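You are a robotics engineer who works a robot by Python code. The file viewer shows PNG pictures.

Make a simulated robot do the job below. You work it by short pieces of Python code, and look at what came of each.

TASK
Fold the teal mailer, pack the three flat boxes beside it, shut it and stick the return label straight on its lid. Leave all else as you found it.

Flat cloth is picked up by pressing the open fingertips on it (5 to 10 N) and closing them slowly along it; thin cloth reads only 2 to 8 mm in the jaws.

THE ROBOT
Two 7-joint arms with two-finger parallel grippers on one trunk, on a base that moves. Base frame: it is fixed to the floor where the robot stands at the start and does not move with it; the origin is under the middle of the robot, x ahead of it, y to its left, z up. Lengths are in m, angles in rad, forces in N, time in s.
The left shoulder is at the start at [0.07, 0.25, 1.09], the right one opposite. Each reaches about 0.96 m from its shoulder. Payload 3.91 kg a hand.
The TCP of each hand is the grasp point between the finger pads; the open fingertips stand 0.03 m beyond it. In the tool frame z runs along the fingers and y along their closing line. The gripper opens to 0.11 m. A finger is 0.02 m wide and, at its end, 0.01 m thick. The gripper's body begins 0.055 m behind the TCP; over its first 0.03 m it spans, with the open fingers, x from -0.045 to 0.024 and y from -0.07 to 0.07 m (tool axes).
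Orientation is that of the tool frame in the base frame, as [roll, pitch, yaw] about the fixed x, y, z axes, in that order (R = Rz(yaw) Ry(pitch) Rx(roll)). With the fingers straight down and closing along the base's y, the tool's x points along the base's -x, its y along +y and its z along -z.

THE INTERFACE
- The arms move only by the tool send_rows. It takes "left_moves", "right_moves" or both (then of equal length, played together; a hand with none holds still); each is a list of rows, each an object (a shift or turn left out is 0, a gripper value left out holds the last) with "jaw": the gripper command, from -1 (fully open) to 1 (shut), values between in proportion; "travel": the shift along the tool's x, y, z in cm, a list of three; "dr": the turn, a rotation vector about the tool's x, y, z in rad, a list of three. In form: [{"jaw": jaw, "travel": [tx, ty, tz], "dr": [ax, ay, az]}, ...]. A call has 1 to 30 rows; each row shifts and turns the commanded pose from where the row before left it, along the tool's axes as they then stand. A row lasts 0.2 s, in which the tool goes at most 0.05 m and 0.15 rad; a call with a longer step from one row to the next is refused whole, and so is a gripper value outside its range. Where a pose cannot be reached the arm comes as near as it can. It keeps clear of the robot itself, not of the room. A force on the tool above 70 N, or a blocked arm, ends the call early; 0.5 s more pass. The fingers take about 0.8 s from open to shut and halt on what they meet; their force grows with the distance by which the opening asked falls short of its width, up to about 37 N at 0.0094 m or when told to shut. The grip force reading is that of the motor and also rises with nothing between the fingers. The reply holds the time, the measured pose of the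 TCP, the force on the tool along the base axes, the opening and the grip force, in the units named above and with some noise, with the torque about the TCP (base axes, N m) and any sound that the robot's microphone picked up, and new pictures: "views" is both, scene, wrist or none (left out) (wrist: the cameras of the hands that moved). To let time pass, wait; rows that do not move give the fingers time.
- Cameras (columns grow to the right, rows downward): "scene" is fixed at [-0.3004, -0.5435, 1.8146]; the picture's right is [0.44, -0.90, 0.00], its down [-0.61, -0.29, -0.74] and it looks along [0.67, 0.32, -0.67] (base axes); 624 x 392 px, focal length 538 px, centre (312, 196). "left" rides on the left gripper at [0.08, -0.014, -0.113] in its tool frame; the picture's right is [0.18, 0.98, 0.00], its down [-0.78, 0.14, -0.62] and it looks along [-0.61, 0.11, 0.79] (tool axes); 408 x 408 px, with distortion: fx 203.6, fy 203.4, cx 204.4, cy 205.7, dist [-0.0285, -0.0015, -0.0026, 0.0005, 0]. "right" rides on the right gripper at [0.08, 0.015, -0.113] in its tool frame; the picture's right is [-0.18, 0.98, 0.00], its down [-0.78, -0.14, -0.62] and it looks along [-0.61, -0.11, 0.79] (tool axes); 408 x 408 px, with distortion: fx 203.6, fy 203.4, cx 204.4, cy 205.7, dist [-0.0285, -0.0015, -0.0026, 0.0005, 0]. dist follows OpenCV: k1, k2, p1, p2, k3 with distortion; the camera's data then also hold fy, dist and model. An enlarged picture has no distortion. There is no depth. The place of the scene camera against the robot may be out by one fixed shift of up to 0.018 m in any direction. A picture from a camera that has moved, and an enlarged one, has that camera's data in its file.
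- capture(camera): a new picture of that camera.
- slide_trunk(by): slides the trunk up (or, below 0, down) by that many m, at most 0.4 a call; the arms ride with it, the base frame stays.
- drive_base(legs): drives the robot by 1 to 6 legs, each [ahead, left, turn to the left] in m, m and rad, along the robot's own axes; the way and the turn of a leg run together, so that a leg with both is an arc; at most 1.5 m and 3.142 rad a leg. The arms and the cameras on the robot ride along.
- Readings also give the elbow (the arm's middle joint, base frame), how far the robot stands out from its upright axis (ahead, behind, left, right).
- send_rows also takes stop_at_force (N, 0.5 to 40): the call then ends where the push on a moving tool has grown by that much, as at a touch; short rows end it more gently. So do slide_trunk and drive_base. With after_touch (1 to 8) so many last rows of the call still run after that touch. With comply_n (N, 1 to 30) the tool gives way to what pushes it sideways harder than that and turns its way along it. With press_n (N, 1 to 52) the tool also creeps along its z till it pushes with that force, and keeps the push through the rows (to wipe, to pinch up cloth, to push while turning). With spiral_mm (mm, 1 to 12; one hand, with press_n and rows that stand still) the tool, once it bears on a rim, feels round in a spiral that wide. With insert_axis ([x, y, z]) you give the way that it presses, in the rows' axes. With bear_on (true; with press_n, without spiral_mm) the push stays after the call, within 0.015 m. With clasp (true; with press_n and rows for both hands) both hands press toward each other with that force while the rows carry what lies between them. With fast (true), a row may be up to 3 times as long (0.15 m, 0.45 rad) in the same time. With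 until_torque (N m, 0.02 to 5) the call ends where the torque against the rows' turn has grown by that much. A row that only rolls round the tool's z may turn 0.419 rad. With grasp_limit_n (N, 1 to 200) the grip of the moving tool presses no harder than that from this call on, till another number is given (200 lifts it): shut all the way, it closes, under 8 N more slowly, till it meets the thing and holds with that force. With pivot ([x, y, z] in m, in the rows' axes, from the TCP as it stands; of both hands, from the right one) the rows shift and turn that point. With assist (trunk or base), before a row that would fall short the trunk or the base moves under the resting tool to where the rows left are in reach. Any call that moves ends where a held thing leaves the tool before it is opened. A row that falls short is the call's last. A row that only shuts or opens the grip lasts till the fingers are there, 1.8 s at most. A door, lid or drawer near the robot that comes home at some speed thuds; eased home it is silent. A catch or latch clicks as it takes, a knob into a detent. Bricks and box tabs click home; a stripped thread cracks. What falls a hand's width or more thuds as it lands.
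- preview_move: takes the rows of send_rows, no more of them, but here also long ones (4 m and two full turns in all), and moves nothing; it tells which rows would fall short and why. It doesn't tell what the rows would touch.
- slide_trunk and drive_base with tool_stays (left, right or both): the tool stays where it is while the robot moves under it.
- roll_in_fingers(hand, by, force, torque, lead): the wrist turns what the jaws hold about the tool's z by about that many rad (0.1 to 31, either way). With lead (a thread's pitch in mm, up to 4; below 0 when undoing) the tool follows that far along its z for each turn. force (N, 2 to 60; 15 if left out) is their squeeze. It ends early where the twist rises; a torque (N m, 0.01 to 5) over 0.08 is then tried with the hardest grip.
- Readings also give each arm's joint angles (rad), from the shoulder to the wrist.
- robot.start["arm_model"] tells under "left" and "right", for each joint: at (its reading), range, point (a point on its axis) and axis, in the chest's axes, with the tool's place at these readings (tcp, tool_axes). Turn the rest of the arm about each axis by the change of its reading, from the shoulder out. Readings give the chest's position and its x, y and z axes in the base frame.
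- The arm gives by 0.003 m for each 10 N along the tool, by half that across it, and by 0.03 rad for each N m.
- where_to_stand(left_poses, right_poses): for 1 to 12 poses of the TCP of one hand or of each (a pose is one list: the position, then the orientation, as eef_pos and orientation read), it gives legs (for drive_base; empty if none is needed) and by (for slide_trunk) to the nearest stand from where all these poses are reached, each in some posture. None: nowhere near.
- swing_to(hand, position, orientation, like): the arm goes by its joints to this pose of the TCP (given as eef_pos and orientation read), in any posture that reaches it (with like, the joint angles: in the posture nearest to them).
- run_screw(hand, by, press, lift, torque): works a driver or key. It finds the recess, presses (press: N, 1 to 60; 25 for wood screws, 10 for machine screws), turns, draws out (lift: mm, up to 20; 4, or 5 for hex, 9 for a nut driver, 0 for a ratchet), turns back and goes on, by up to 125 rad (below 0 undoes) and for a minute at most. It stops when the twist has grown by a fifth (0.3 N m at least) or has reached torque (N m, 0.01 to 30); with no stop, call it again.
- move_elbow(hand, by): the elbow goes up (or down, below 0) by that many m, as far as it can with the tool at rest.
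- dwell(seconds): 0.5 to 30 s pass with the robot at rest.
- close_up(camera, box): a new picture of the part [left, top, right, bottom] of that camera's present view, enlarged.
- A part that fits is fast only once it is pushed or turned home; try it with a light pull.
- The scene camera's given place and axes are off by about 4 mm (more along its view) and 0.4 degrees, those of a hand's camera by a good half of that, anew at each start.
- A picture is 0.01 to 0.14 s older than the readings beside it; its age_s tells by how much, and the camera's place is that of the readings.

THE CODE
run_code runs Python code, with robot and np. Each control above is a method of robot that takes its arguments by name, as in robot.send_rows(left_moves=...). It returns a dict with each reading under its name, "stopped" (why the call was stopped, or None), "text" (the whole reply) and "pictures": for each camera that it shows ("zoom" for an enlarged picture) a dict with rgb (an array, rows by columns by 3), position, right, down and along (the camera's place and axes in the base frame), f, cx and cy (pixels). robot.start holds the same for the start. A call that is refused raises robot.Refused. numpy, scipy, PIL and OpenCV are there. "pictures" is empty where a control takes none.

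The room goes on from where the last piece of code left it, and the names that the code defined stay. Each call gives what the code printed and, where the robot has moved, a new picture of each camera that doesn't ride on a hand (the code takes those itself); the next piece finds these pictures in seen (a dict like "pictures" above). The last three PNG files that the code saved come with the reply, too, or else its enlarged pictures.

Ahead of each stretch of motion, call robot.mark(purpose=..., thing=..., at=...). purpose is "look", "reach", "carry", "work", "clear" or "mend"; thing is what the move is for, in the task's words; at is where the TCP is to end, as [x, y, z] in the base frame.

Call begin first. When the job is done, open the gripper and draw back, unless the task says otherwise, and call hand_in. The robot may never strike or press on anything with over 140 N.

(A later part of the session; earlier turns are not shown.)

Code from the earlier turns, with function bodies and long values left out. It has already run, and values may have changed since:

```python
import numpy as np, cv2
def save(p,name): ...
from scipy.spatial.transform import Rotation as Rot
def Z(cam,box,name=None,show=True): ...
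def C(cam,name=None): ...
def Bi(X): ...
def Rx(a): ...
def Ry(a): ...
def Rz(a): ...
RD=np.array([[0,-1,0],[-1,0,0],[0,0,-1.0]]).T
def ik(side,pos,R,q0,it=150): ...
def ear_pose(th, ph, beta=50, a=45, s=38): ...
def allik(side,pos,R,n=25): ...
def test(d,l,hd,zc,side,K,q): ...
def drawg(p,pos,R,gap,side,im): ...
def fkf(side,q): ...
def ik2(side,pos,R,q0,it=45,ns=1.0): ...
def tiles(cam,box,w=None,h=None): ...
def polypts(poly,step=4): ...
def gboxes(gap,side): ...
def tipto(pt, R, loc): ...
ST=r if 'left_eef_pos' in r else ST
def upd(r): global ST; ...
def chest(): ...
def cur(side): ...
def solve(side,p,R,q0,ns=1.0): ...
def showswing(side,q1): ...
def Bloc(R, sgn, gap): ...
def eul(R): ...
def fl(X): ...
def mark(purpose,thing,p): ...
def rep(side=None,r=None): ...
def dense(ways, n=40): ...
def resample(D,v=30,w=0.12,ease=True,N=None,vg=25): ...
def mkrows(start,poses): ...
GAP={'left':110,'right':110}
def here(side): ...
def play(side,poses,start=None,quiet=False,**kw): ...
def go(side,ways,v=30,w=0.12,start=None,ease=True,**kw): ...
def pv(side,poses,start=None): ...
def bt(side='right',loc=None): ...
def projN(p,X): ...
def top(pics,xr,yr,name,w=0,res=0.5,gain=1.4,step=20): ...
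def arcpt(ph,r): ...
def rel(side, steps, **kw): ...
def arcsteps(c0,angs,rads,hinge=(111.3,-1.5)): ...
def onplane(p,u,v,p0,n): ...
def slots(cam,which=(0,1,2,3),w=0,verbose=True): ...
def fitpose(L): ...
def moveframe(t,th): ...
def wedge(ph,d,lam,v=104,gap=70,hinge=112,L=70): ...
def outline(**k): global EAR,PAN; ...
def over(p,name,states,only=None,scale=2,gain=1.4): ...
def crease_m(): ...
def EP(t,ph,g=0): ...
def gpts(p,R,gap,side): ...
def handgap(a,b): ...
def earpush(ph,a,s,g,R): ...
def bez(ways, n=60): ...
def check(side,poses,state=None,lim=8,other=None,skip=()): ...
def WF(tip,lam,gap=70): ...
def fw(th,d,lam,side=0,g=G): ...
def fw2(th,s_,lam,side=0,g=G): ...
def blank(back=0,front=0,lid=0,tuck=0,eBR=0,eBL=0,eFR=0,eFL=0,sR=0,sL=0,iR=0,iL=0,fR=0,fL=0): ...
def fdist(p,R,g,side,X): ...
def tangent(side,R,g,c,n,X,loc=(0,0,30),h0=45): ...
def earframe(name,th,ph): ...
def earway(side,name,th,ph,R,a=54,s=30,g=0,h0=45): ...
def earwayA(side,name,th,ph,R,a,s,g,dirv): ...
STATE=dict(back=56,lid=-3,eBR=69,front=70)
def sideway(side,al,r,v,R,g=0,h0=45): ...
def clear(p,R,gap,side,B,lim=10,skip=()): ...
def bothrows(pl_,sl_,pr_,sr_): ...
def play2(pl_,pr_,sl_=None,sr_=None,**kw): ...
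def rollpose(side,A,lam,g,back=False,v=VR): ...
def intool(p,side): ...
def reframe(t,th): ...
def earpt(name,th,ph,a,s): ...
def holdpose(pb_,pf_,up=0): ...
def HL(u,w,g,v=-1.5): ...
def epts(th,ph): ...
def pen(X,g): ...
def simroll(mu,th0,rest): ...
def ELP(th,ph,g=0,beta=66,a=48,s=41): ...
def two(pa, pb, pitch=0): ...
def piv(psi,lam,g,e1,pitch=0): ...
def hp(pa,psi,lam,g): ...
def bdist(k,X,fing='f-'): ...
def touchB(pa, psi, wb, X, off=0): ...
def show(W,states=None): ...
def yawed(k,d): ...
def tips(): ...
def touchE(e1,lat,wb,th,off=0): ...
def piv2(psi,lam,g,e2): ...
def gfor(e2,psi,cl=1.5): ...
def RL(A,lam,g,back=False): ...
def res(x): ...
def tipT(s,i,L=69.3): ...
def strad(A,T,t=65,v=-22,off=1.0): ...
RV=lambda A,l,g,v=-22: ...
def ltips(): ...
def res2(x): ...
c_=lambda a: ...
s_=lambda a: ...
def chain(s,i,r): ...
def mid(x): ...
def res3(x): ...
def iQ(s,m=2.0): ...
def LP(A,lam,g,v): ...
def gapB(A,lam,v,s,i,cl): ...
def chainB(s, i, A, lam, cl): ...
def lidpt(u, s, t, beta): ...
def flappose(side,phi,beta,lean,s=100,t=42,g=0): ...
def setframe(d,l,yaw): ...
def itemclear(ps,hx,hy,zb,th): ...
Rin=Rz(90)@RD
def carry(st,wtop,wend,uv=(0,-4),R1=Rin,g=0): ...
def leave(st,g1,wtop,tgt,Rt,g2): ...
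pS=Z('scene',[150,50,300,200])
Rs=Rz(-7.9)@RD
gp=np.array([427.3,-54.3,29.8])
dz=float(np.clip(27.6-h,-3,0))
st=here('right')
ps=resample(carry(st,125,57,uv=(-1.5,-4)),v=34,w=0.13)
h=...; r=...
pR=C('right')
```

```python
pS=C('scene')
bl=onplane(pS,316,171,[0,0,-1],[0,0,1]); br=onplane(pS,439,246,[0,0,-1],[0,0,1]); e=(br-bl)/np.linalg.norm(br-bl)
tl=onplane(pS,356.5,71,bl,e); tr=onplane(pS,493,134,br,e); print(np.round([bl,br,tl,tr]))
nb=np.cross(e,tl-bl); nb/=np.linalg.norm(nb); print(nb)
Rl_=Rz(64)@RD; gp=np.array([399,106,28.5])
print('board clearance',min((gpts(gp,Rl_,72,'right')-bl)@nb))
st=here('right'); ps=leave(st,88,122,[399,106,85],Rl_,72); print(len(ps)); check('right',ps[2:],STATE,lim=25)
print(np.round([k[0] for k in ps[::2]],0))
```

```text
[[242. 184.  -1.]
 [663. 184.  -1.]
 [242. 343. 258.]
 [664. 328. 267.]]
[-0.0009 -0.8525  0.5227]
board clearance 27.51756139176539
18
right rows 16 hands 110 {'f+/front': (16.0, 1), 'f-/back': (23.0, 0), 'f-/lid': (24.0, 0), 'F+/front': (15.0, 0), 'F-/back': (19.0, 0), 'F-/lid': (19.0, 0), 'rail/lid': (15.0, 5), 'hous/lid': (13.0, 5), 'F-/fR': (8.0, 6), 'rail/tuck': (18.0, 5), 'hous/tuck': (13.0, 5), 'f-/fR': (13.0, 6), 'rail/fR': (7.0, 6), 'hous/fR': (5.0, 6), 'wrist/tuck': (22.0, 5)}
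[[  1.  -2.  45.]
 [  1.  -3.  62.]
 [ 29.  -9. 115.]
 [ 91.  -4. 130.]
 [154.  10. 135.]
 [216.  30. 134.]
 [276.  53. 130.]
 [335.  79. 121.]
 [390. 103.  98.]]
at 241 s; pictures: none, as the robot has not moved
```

```python
p0,R0,_=st; a1=(p0+[0,0,1],R0,88); a2=(np.array([p0[0],p0[1]-2,80]),R0,88)
Rm=Rz(80)@RD
c=[a2,(np.array([5,-12,145]),R0,85),(np.array([150,-45,130]),R0,80),(np.array([300,-50,130]),Rm,74),(np.array([395,90,140]),Rl_,72),(np.array([399,106,85]),Rl_,72)]
ps=[(p0,R0,88),a1]+resample(dense([a1,a2])[:-1]+bez(c),v=34,w=0.13); print(len(ps)); check('right',ps[2:],STATE,lim=20)
r=robot.preview_move(right_moves=mkrows(st,ps)); print(r['text']); assert 'every row' in r['text']
mark('reach','lead box',gp)
r=play('right',ps,st)
pR=C('right'); save(pR,'r.png')
top([pR],[320,520],[20,200],'tR',w=10,res=0.25,gain=1.0)
pS=Z('scene',[150,50,300,200]); over(pS,'ovS',STATE,only=['none'],gain=1.5)
```

```text
18
right rows 16 hands 110 {'f+/front': (16.0, 1), 'F+/front': (15.0, 0), 'F-/back': (19.0, 0), 'F-/lid': (19.0, 0)}
every row is in reach
right p [399.1 104.5  84. ] z [ 0.001  0.    -1.   ] y [-0.433 -0.902 -0.001] gap 72.6 g 0 F [-0.5  0.5 -0.4] M [ 0.01  0.   -0.01] elb [ 0.36 -0.15  1.08] q [ 1.17  0.78 -1.18  1.31  1.27 -1.58 -0.52]
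stopped: None ['clock: 246.8', "right joints allow a turn about the tool's z of: [3.84, -2.443]"]
at 247 s; pictures: scene, r.png, tR.png, ovS.png
```

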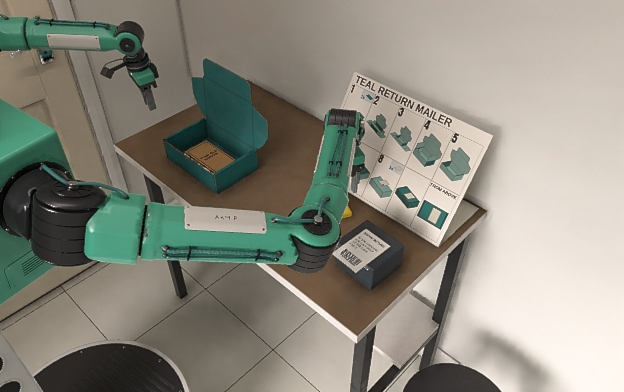

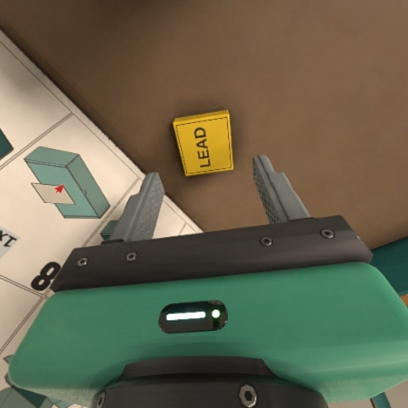

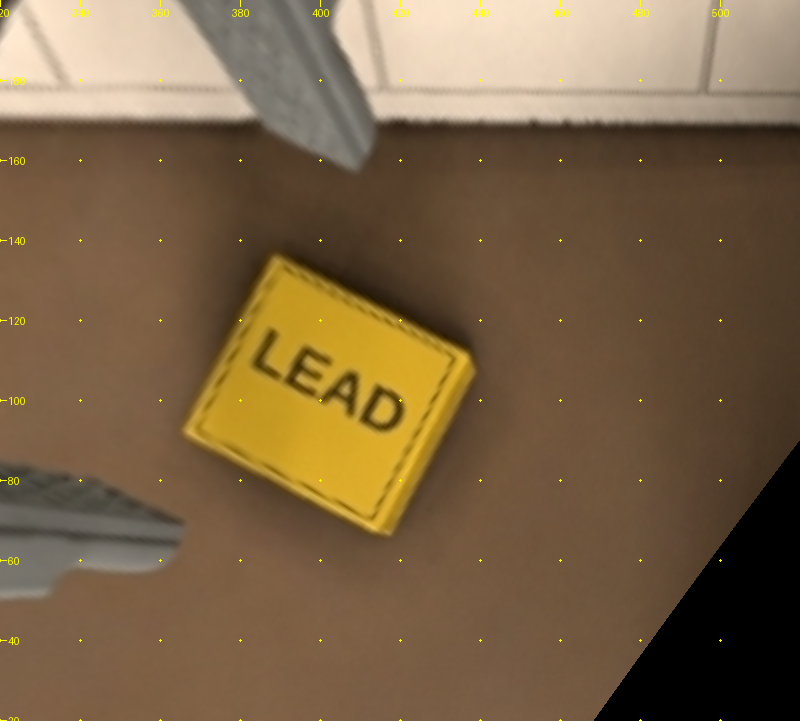

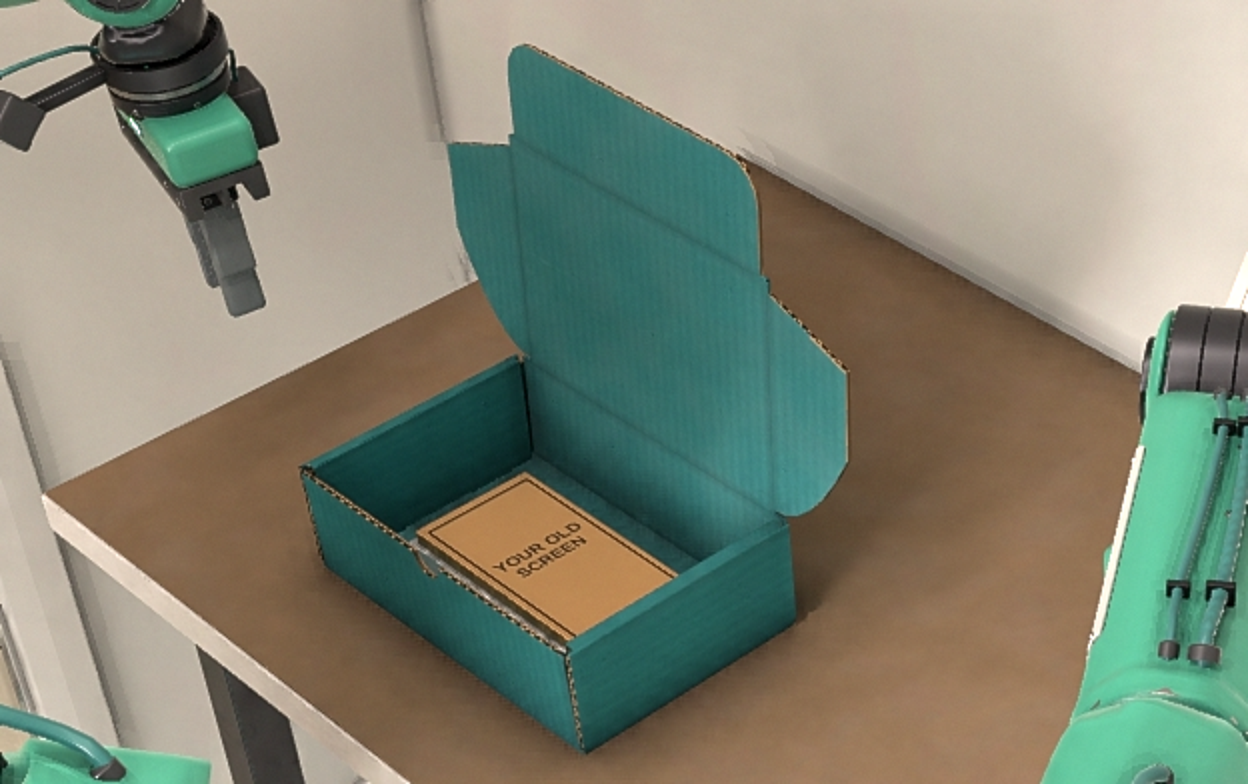

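```python
Rl_=Rz(63)@RD; gp=np.array([400.7,102,30.3])
st=here('right')
ps=resample(dense([st,(gp+[0,0,30],Rl_,68),(gp,Rl_,64)]),v=16,w=0.1)+[(gp,Rl_,58)]
r=play('right',ps,st)
r=upd(robot.send_rows(right_moves=[{'jaw':1.0,'travel':[0,0,0]}],grasp_limit_n=14)); rep('right'); GAP['right']=0
gg=ST['right_finger_gap']*1000; assert 44<gg<56 and ST['right_grasp_force']>6
st=here('right'); p0,R0,_=st; hb=p0[2]+3
a=(p0+[0,0,18],R0,0); e=(np.array([-1,-4,98.]),Rin,0)
c=[a,(np.array([390,80,130]),R0,0),(np.array([310,-45,130]),Rz(75)@RD,0),(np.array([150,-45,135]),Rin,0),(np.array([0,-10,150]),Rin,0),e]
ps=resample(dense([st,a])[:-1]+bez(c)[:-1]+dense([e,(np.array([-1,-4,22.5+hb+6]),Rin,0)]),v=34,w=0.13); print(len(ps),hb)
print(itemclear(ps,28,26,hb,13)); check('right',[(p,R,gg) for p,R,_ in ps],STATE,lim=18)
r=robot.preview_move(right_moves=mkrows(st,ps)); print(r['text']); assert 'every row' in r['text']
mark('carry','lead box',[-1,-3,22.5+hb])
r=play('right',ps,st)
if not r['stopped']:
    h=cur('right')[0][2]; r=rel('right',[[0,0,-(h-(22.5+hb-4))/3]]*3,stop_at_force=3)
pR=C('right'); over(pR,'ovR',STATE,only=['base','sR','sL','front','back'])
```

```text
right p [400.7 105.6  29. ] z [-0.006 -0.001 -1.   ] y [-0.457 -0.89   0.004] gap 60.0 g 0 F [-0.1 -1.2  0.2] M [ 0.   -0.01 -0.01] elb [ 0.35 -0.14  1.06] q [ 1.1   0.76 -1.19  1.25  1.24 -1.5  -0.52]
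stopped: None ['clock: 248.4', "right joints allow a turn about the tool's z of: [3.665, -2.443]"]
right p [400.6 103.2  30.2] z [-0.002  0.002 -1.   ] y [-0.456 -0.89  -0.   ] gap 49.5 g 11 F [-0.   0.7 -0.4] M [ 0.01 -0.01 -0.03] elb [ 0.35 -0.14  1.06] q [ 1.1   0.76 -1.19  1.26  1.24 -1.5  -0.52]
stopped: None ['clock: 249.9', "right joints allow a turn about the tool's z of: [3.665, -2.443]"]
17 33.22190462462593
[225. 205. 184. 164. 145. 121.  95.  76.  59.  35.  30.  29.  30.  44.  45.  45.  28.]
right rows 17 hands 108 {}
every row is in reach
right p [-1.4 -2.  63.4] z [-0.003 -0.001 -1.   ] y [-0.003 -1.     0.001] gap 49.5 g 11 F [-0.1 -0.3 -0.1] M [ 0.02  0.01 -0.02] elb [0.43 0.1  1.05] q [ 1.2   0.12 -1.35  1.26  1.17 -1.61 -0.35]
stopped: None ['clock: 254.5', "right joints allow a turn about the tool's z of: [3.84, -2.618]"]
right p [-2.5 -2.  58.3] z [-0.003 -0.001 -1.   ] y [-0.003 -1.     0.001] gap 49.5 g 11 F [-0.4  1.2 -0.5] M [-0.    0.01  0.  ] elb [0.42 0.1  1.05] q [ 1.19  0.12 -1.35  1.26  1.16 -1.6  -0.35]
stopped: stopped in row 3 (right hand): the force on the tool changed by as much as was asked; the commanded pose now lies on the row's line, as far along as the tool got ['clock: 255.7', "right joints allow a turn about the tool's z of: [3.84, -2.618]", "stopped in row 3 (right hand): the force on the tool changed by as much as was asked; the commanded pose now lies on the row's line, as far along as the tool got"]
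at 256 s; pictures: scene, ovR.png
```

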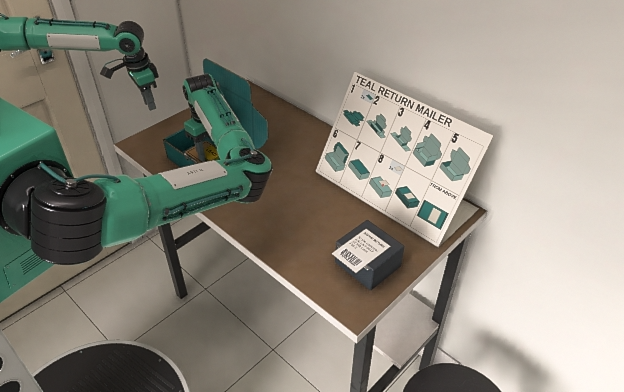

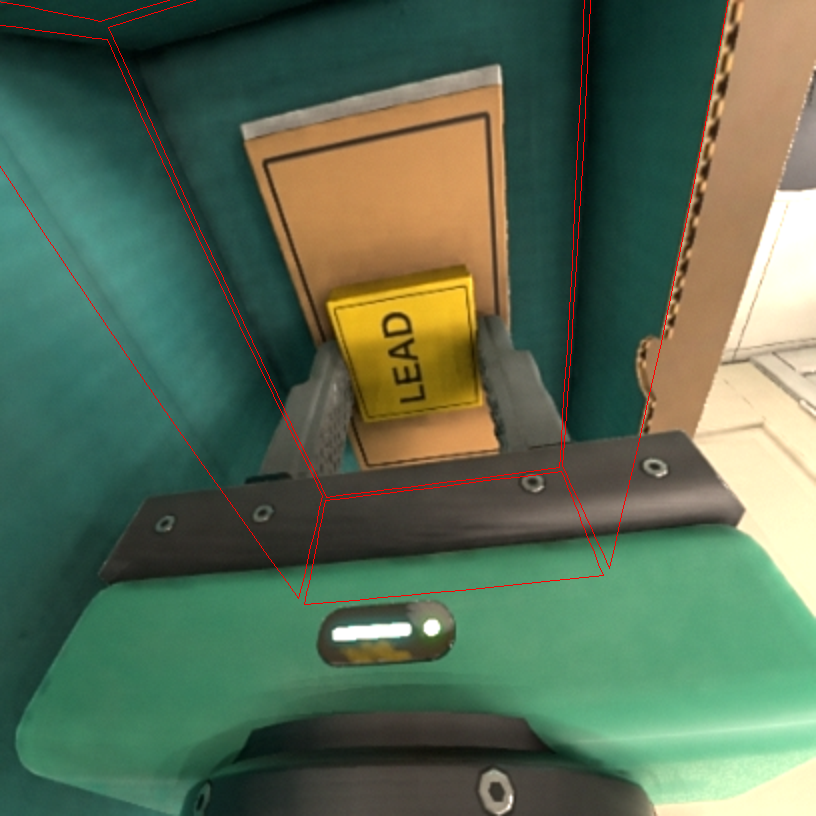

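```python
GAM=13
def flappose(side,phi,beta,g=0,s=104,t=43,up=0,b0=-1):
    m=1 if side=='right' else -1
    Rf=Rx(b0+beta)@Rz(m*(90-phi))@Rx(GAM)@RD; p=lidpt(m*(104+t*c_(phi)),s,t*s_(phi),b0+beta)
    return (p-up*Rf[:,2],Rf,g)
HR=flappose('right',0,0,26,up=68); HL=flappose('left',0,0,26,up=68)
print(np.round(HR[0],1),np.round(HL[0],1))
stR=here('right'); stL=here('left'); p0,R0,_=stR; stR=(p0,R0,49.5)
a1=(p0+[0,0,1],R0,62); a2=(np.array([p0[0],-5,95.]),R0,62)
c=[a2,(np.array([10,-15,170.]),R0,55),(np.array([150,-25,215.]),HR[1],30),(np.array([178,5,245.]),HR[1],26),(HR[0]+[4,-10,6],HR[1],26),HR]
PR=[(p0,R0,62),a1]+resample(dense([a1,a2])[:-1]+bez(c),v=28,w=0.12)
PL=resample(bez([stL,(np.array([-215,-15,215.]),Rz(-45)@Rx(6)@RD,26),(HL[0]+[-10,-20,10],HL[1],26),HL]),v=28,w=0.12,N=len(PR))
check('right',PR[2:],STATE,lim=16,other=HL); check('left',PL,STATE,lim=16,other=HR)
a,b=bothrows(PL,stL,PR,stR); print(len(PR),robot.preview_move(left_moves=a,right_moves=b)['text'])
for ph,be in[(0,0),(30,0),(60,0),(91,0),(91,25),(91,48)]:
    sx=dict(STATE); sx.update(fR=ph,fL=ph,lid=be); kr=flappose('right',ph,be,3); kl=flappose('left',ph,be,3)
    print(ph,be,[c for c in clear(*kr,'right',blank(**sx),16) if 'fR' not in c],'hg %.0f'%handgap(kl,kr))
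```

```text
[162.3  77.  236.7] [-162.3   77.   236.7]
right rows 13 hands 83 {}
left rows 15 hands 268 {}
15 every row is in reach
0 0 [] hg 238
30 0 [] hg 177
60 0 [] hg 124
91 0 ['hous/tuck 15'] hg 91
91 25 ['hous/tuck 16'] hg 91
91 48 ['f+/iR 13', 'f-/sR 12', 'f-/iR 12', 'hous/tuck 16'] hg 91
at 256 s; pictures: scene
```

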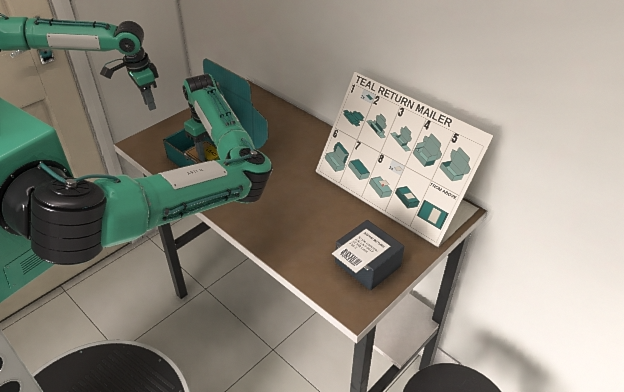

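```python
mark('reach',"side flaps of the teal mailer's lid",flappose('right',0,0)[0])
r=play2(PL,PR,stL,stR)
pL=C('left'); over(pL,'ovL',STATE,only=['lid','tuck','f','base','s']); pR=C('right'); over(pR,'ovR',STATE,only=['lid','tuck','f','base','s'])
pS=Z('scene',[150,30,320,200]); over(pS,'ovS',STATE,only=['lid','tuck','f'],gain=1.3)
```

```text
left p [-163.3   78.3  234. ] z [ 0.22  -0.02  -0.975] y [-0.002  1.    -0.021] gap 25.8 g 0 F [ 0.   0.3 -0.5] M [ 0.01 -0.01 -0.01] elb [0.32 0.8  1.19] q [ 1.56  0.52 -1.46  1.15  1.72 -1.57 -1.06]
right p [163.   78.4 236.6] z [-0.221 -0.022 -0.975] y [ 0.002 -1.     0.022] gap 26.3 g 0 F [ 0.3 -0.   0.4] M [-0.02  0.02 -0.01] elb [ 0.42 -0.04  1.12] q [ 1.33  0.46 -1.07  1.37  1.41 -1.72 -0.61]
stopped: None ['clock: 260.1', "left joints allow a turn about the tool's z of: [1.92, -4.189]", "right joints allow a turn about the tool's z of: [3.665, -2.269]"]
at 260 s; pictures: scene, ovL.png, ovR.png, ovS.png
```

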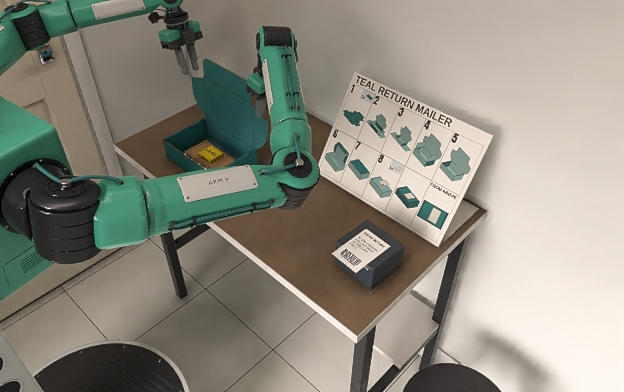

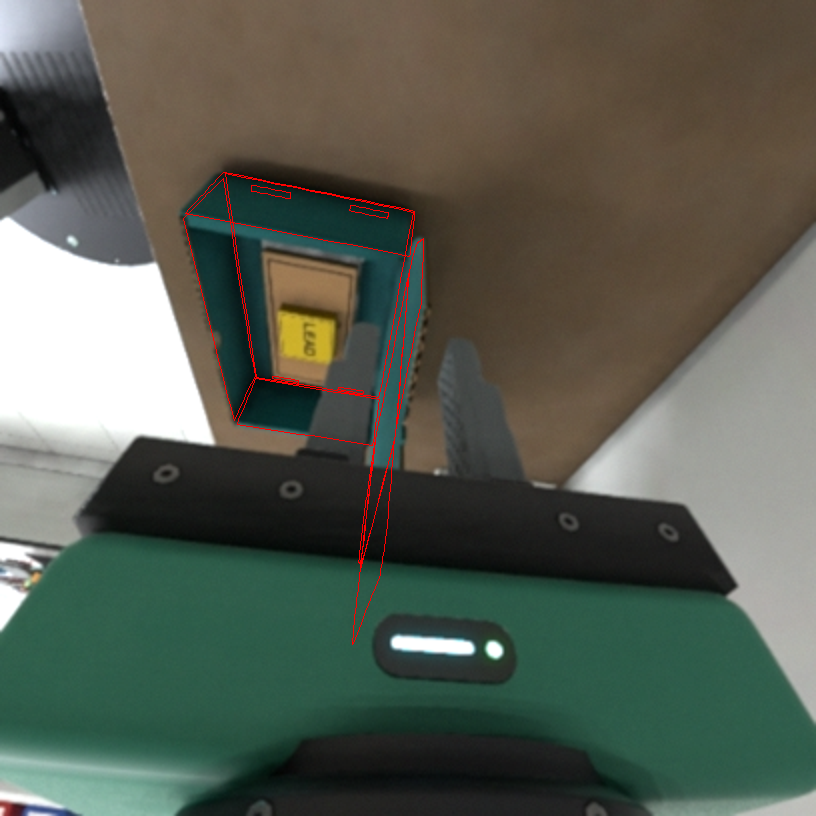

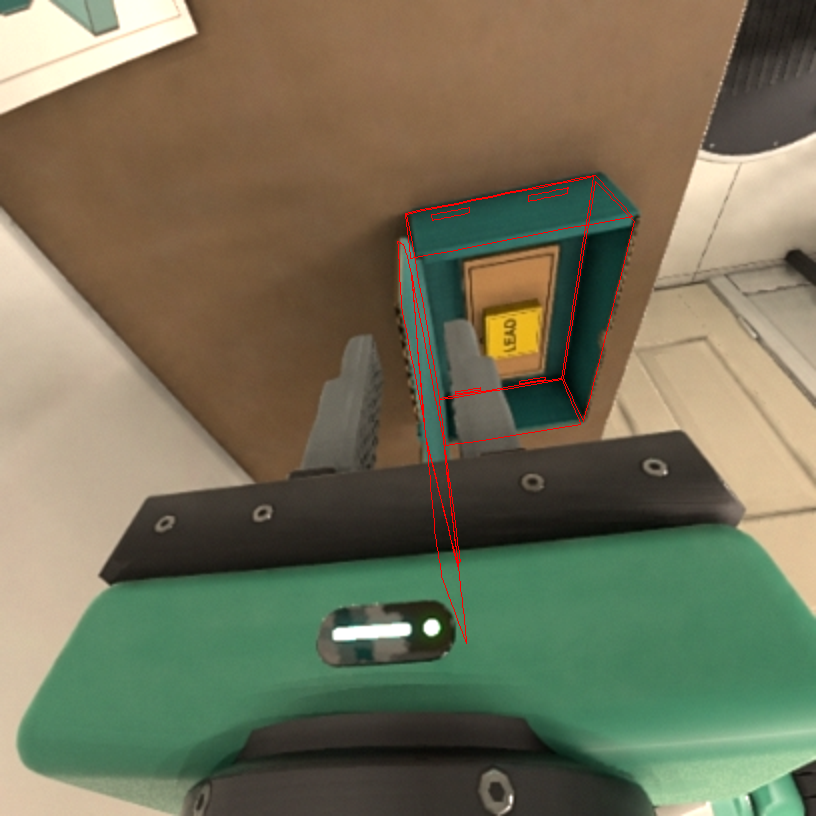

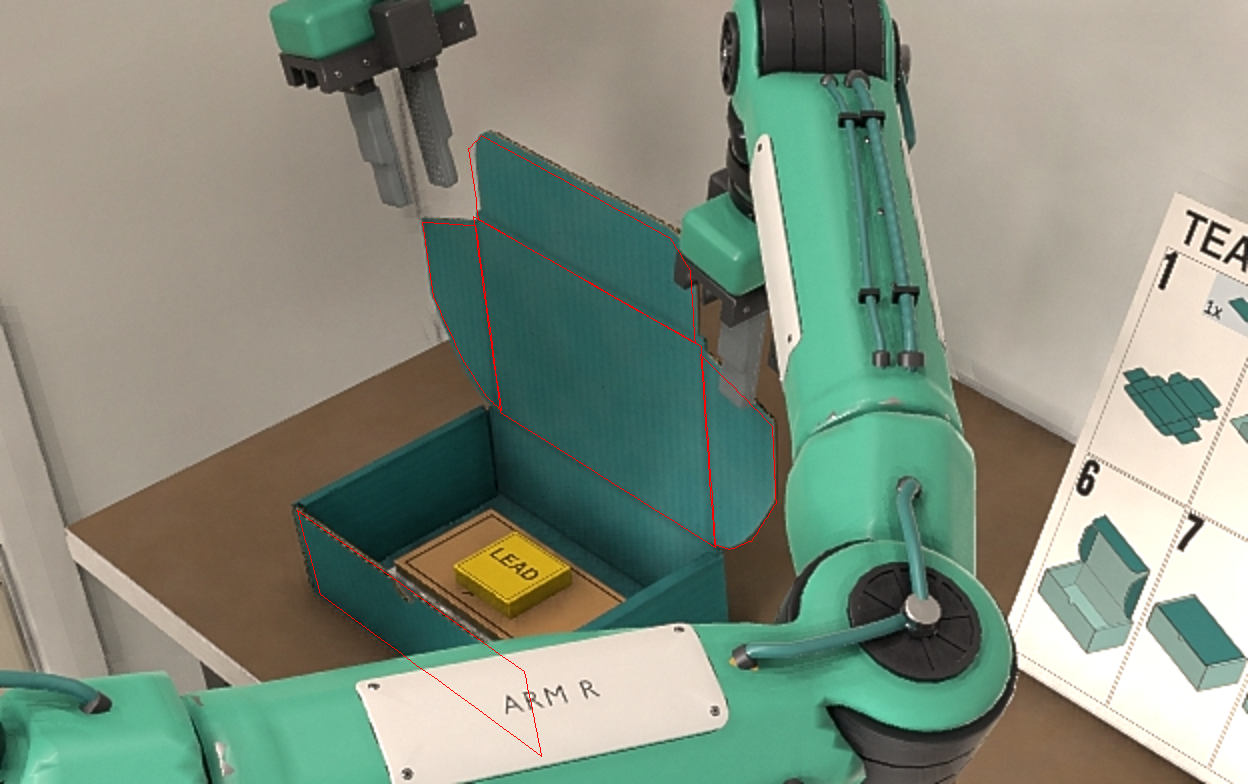

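```python
HG=np.array([0,75.2,66.5])
def lidpt(u,s,t,beta): return HG+[u,0,0]+Rx(beta)@np.array([0,-t,s])
def fp(side,phi,beta,g=0,up=0): return flappose(side,phi,beta,g,up=up,b0=-1.3)
stL=here('left'); stR=here('right')
def down(side,st): 
    k=fp(side,0,0,20); return resample(dense([st,fp(side,0,0,24,45),k]),v=18,N=5)+[fp(side,0,0,8),fp(side,0,0,0)]
r=play2(down('left',stL),down('right',stR),stL,stR,grasp_limit_n=14)
print(np.round(fp('right',0,0)[0],1))
pS=Z('scene',[150,30,320,200]); over(pS,'ovS',STATE,only=['lid','tuck','f'],gain=1.3)
```

```text
left p [-146.7   76.   172.8] z [ 0.233 -0.016 -0.972] y [-0.001  1.    -0.017] gap 2.1 g 27 F [-0.5  0.3  0.9] M [ 0.02 -0.16  0.  ] elb [0.32 0.8  1.16] q [ 1.48  0.51 -1.49  1.17  1.7  -1.47 -1.05]
right p [145.5  75.  171.3] z [-0.227 -0.02  -0.974] y [ 0.   -1.    0.02] gap 2.4 g 17 F [ 0.1  1.6 -0.2] M [ 0.04  0.01 -0.05] elb [ 0.42 -0.03  1.08] q [ 1.24  0.44 -1.1   1.36  1.35 -1.63 -0.62]
stopped: None ['clock: 262.7', "left joints allow a turn about the tool's z of: [1.92, -4.014]", "right joints allow a turn about the tool's z of: [3.84, -2.269]"]
[147.   77.6 170.5]
at 263 s; pictures: scene, ovS.png
```

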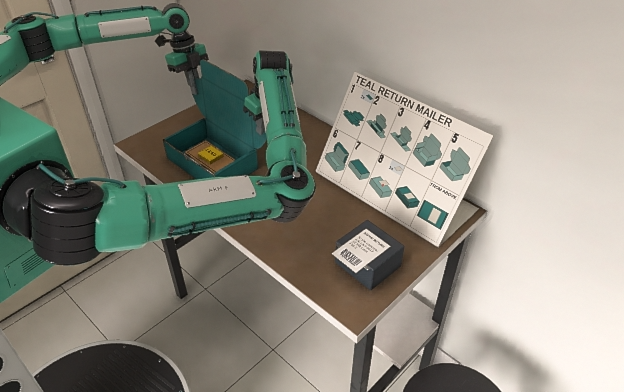

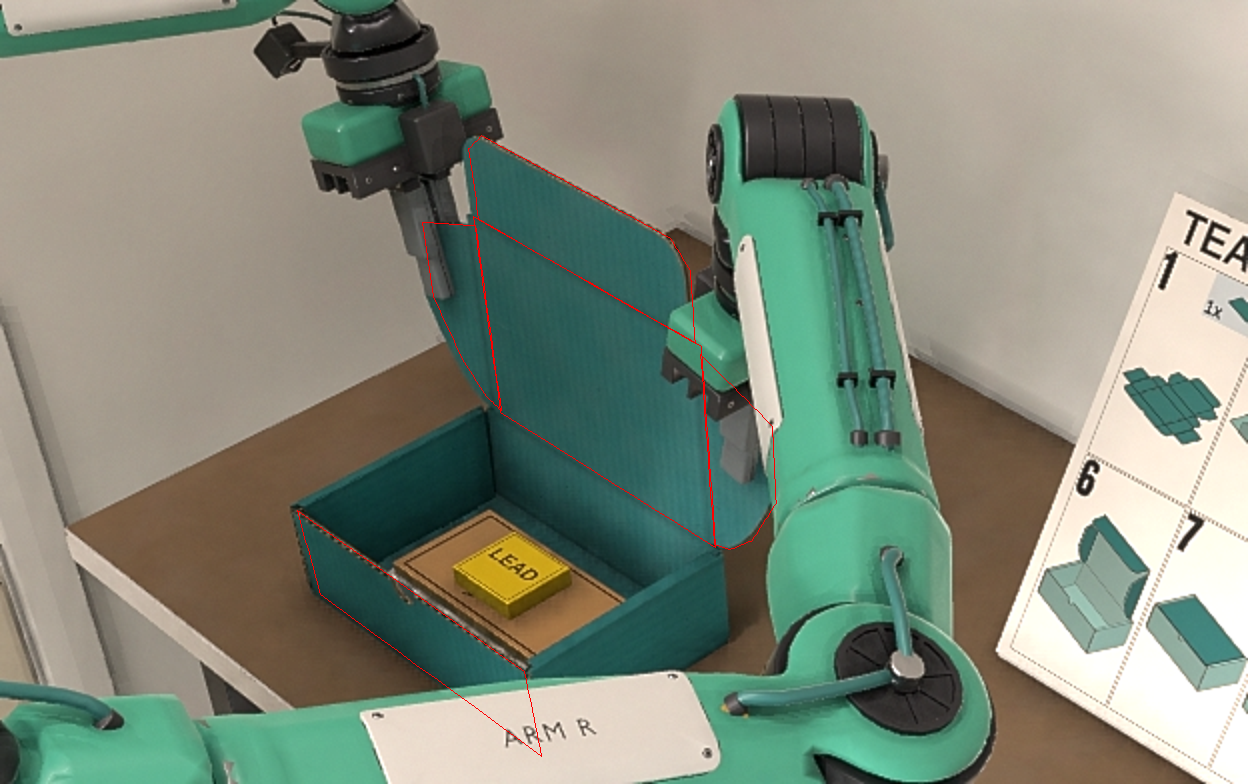

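```python
G0={s:cur(s) for s in('left','right')}
def fq(side,phi,beta,g=0,up=0,du=0):
    m=1 if side=='right' else -1; p0,R0=G0[side]; Hf=np.array([m*104,0,0.]); Q=Rz(-m*phi)
    R=Rx(beta)@Q@R0; return (HG+Rx(beta)@(Hf+Q@(p0-HG-Hf))-up*R[:,2]+[m*du,0,0],R,g)
def ease(n): 
    wt=np.ones(n); wt[0]=wt[-1]=0.5; return np.cumsum(wt)/wt.sum()
PL=[fq('left',92*f_,0) for f_ in ease(16)]; PR=[fq('right',92*f_,0) for f_ in ease(16)]
stL=fq('left',0,0); stR=fq('right',0,0)
PL2=[fq('left',92,48*f_) for f_ in ease(11)]; PR2=[fq('right',92,48*f_) for f_ in ease(11)]
a,b=bothrows(PL+PL2,stL,PR+PR2,stR); t_=robot.preview_move(left_moves=a,right_moves=b)['text']; print(t_); assert 'every row' in t_
mark('work',"side flaps of the teal mailer's lid",PR[-1][0])
r=play2(PL,PR,stL,stR); print(np.round(PL[-1][0],1),np.round(PR[-1][0],1))
S=dict(STATE); S.update(fR=92,fL=92,lid=1)
pL=C('left'); over(pL,'ovL',S,only=['lid','tuck','f','base','s']); pR=C('right'); over(pR,'ovR',S,only=['lid','tuck','f','base','s'])
pS=Z('scene',[150,30,320,200]); over(pS,'ovS',S,only=['lid','tuck','f'],gain=1.3)
```

```text
every row is in reach
left p [-103.6   31.3  171.1] z [-0.005  0.232 -0.973] y [-0.999 -0.034 -0.003] gap 2.5 g 16 F [-0.9  1.   2.3] M [-0.01  0.11 -0.05] elb [0.31 0.81 1.18] q [ 1.54  0.56 -1.61  1.57  1.36 -1.38  0.94]
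right p [101.9  34.9 171. ] z [ 0.002  0.231 -0.973] y [-0.999  0.034  0.006] gap 2.4 g 17 F [-0.6 -1.1  0.4] M [ 0.04 -0.39  0.11] elb [0.42 0.01 1.05] q [ 1.17  0.33 -1.09  1.57  0.95 -1.8   1.18]
stopped: None ['clock: 266.2', "left joints allow a turn about the tool's z of: [3.84, -2.094]", "right joints allow a turn about the tool's z of: [1.92, -4.363]"]
[-103.3   32.5  172.8] [102.4  33.7 171.3]
at 266 s; pictures: scene, ovL.png, ovR.png, ovS.png
```

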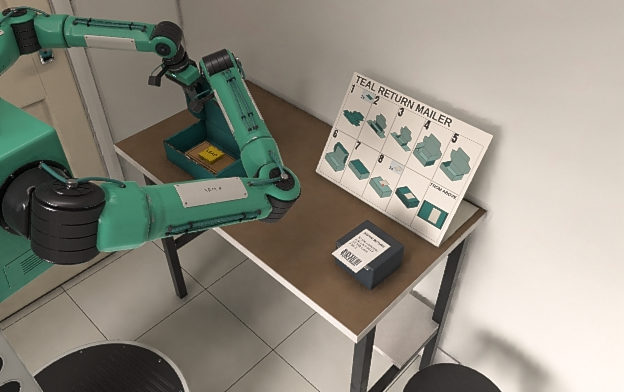

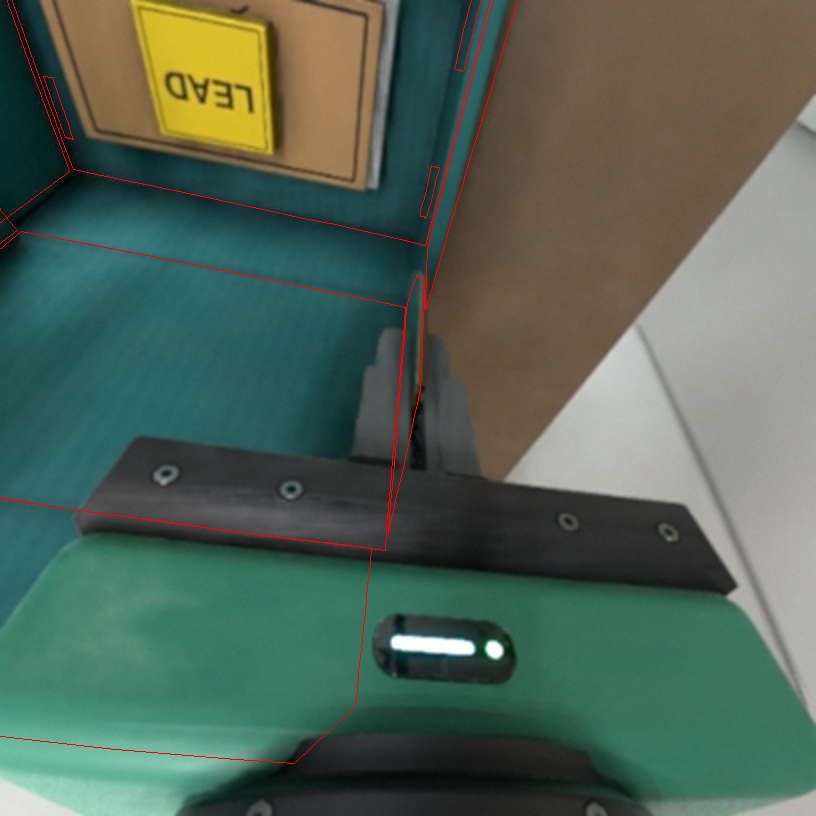

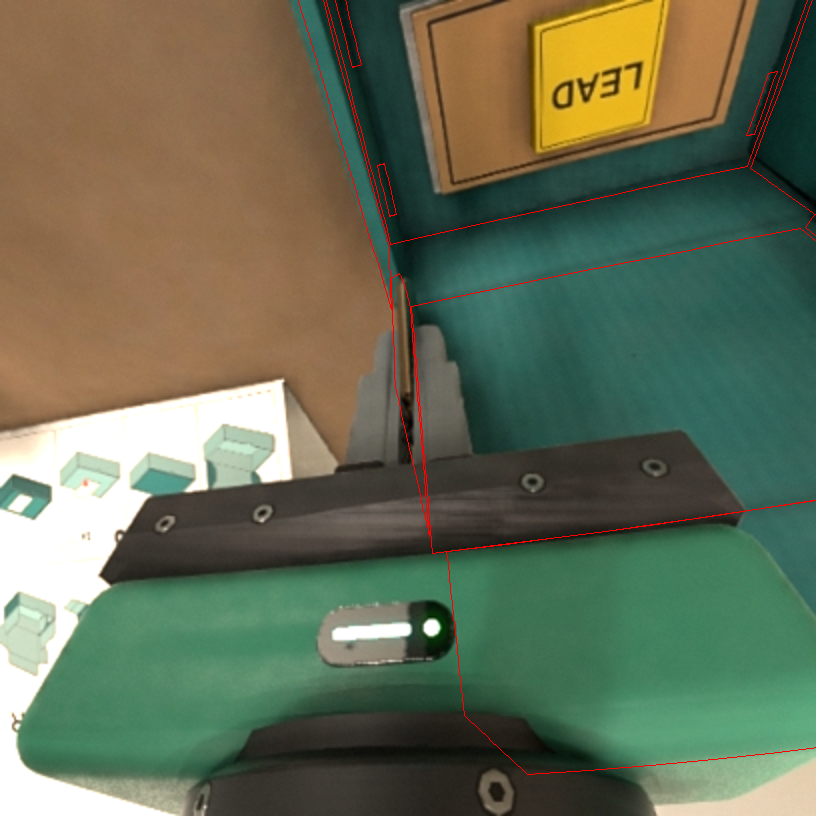

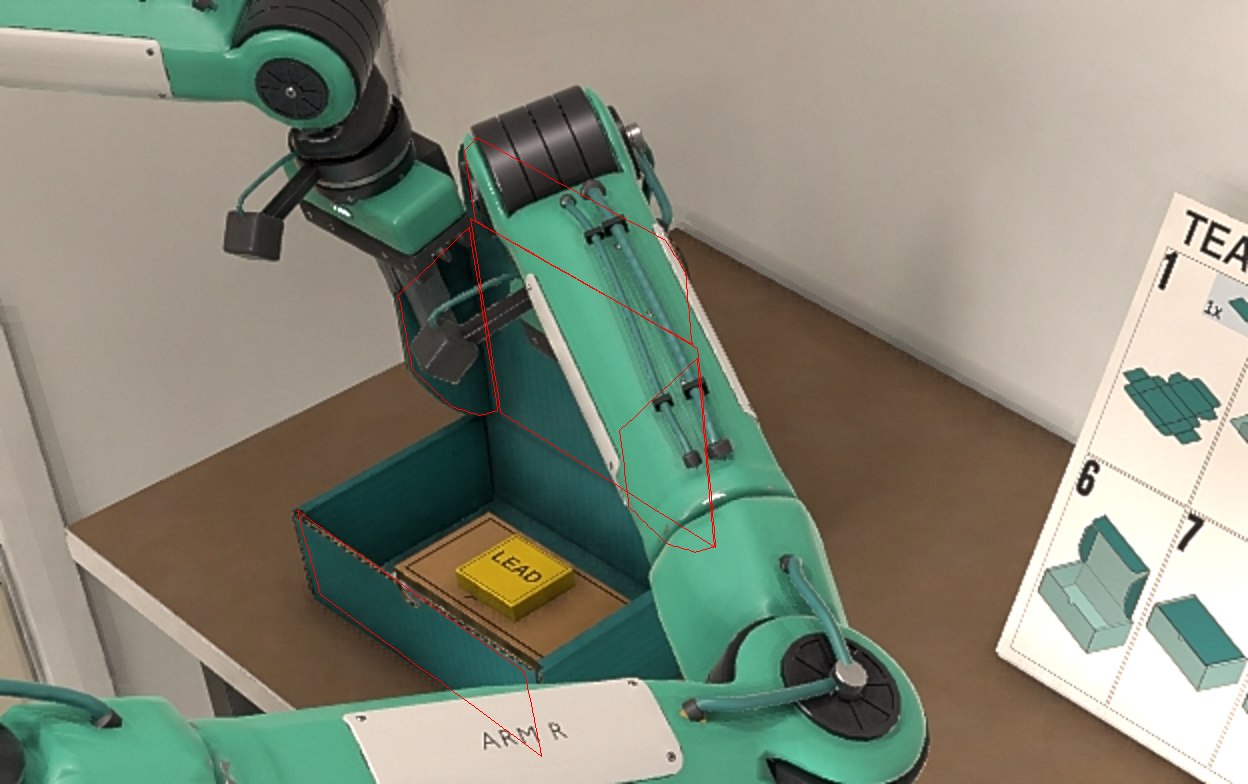

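```python
E_=ease(12)
PL2=[fq('left',92+2*min(1,4*f_),50*f_) for f_ in E_]; PR2=[fq('right',92+0.5*min(1,4*f_),50*f_) for f_ in E_]
a,b=bothrows(PL2,PL[-1],PR2,PR[-1]); t_=robot.preview_move(left_moves=a,right_moves=b)['text']; print(t_); assert 'every row' in t_
S=dict(STATE); S.update(fR=92,fL=92,lid=51); print(clear(*PR2[-1][:2],3,'right',blank(**S),12))
mark('work','lid of the teal mailer',PR2[-1][0])
r=play2(PL2,PR2,PL[-1],PR[-1]); print(np.round(PL2[-1][0],1),np.round(PR2[-1][0],1))
pL=C('left'); over(pL,'ovL',S,only=['lid','tuck','f','base','s']); pR=C('right'); over(pR,'ovR',S,only=['lid','tuck','f','base','s'])
pS=Z('scene',[140,50,300,210]); over(pS,'ovS',S,only=['lid','tuck','f'],gain=1.3)
```

```text
every row is in reach
['f+/fR 2', 'f+/iR 12', 'f-/fR -2', 'f-/sR 9', 'f-/iR 9', 'F+/fR 2', 'F-/fR -2']
left p [-102.1  -34.1  103.4] z [-0.014  0.898 -0.44 ] y [-0.998 -0.042 -0.054] gap 2.5 g 16 F [-1.7  2.2  6.8] M [0.15 0.36 0.44] elb [0.23 0.87 1.08] q [ 1.21  0.77 -1.73  2.06 -0.03 -1.19  1.7 ]
right p [103.1 -31.5 101.3] z [-0.005  0.895 -0.447] y [-0.999  0.017  0.044] gap 2.4 g 17 F [ 2.5 -1.1 -0.5] M [ 0.21 -0.04 -0.22] elb [ 0.38 -0.04  0.99] q [ 0.99  0.44 -1.5   1.98 -0.1  -1.64  1.62]
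stopped: None ['clock: 269.1', "left joints allow a turn about the tool's z of: [5.411, -2.967]", "right joints allow a turn about the tool's z of: [2.443, -5.585]"]
[-101.8  -33.7  102.2] [102.  -31.7 102.1]
at 269 s; pictures: scene, ovL.png, ovR.png, ovS.png
```

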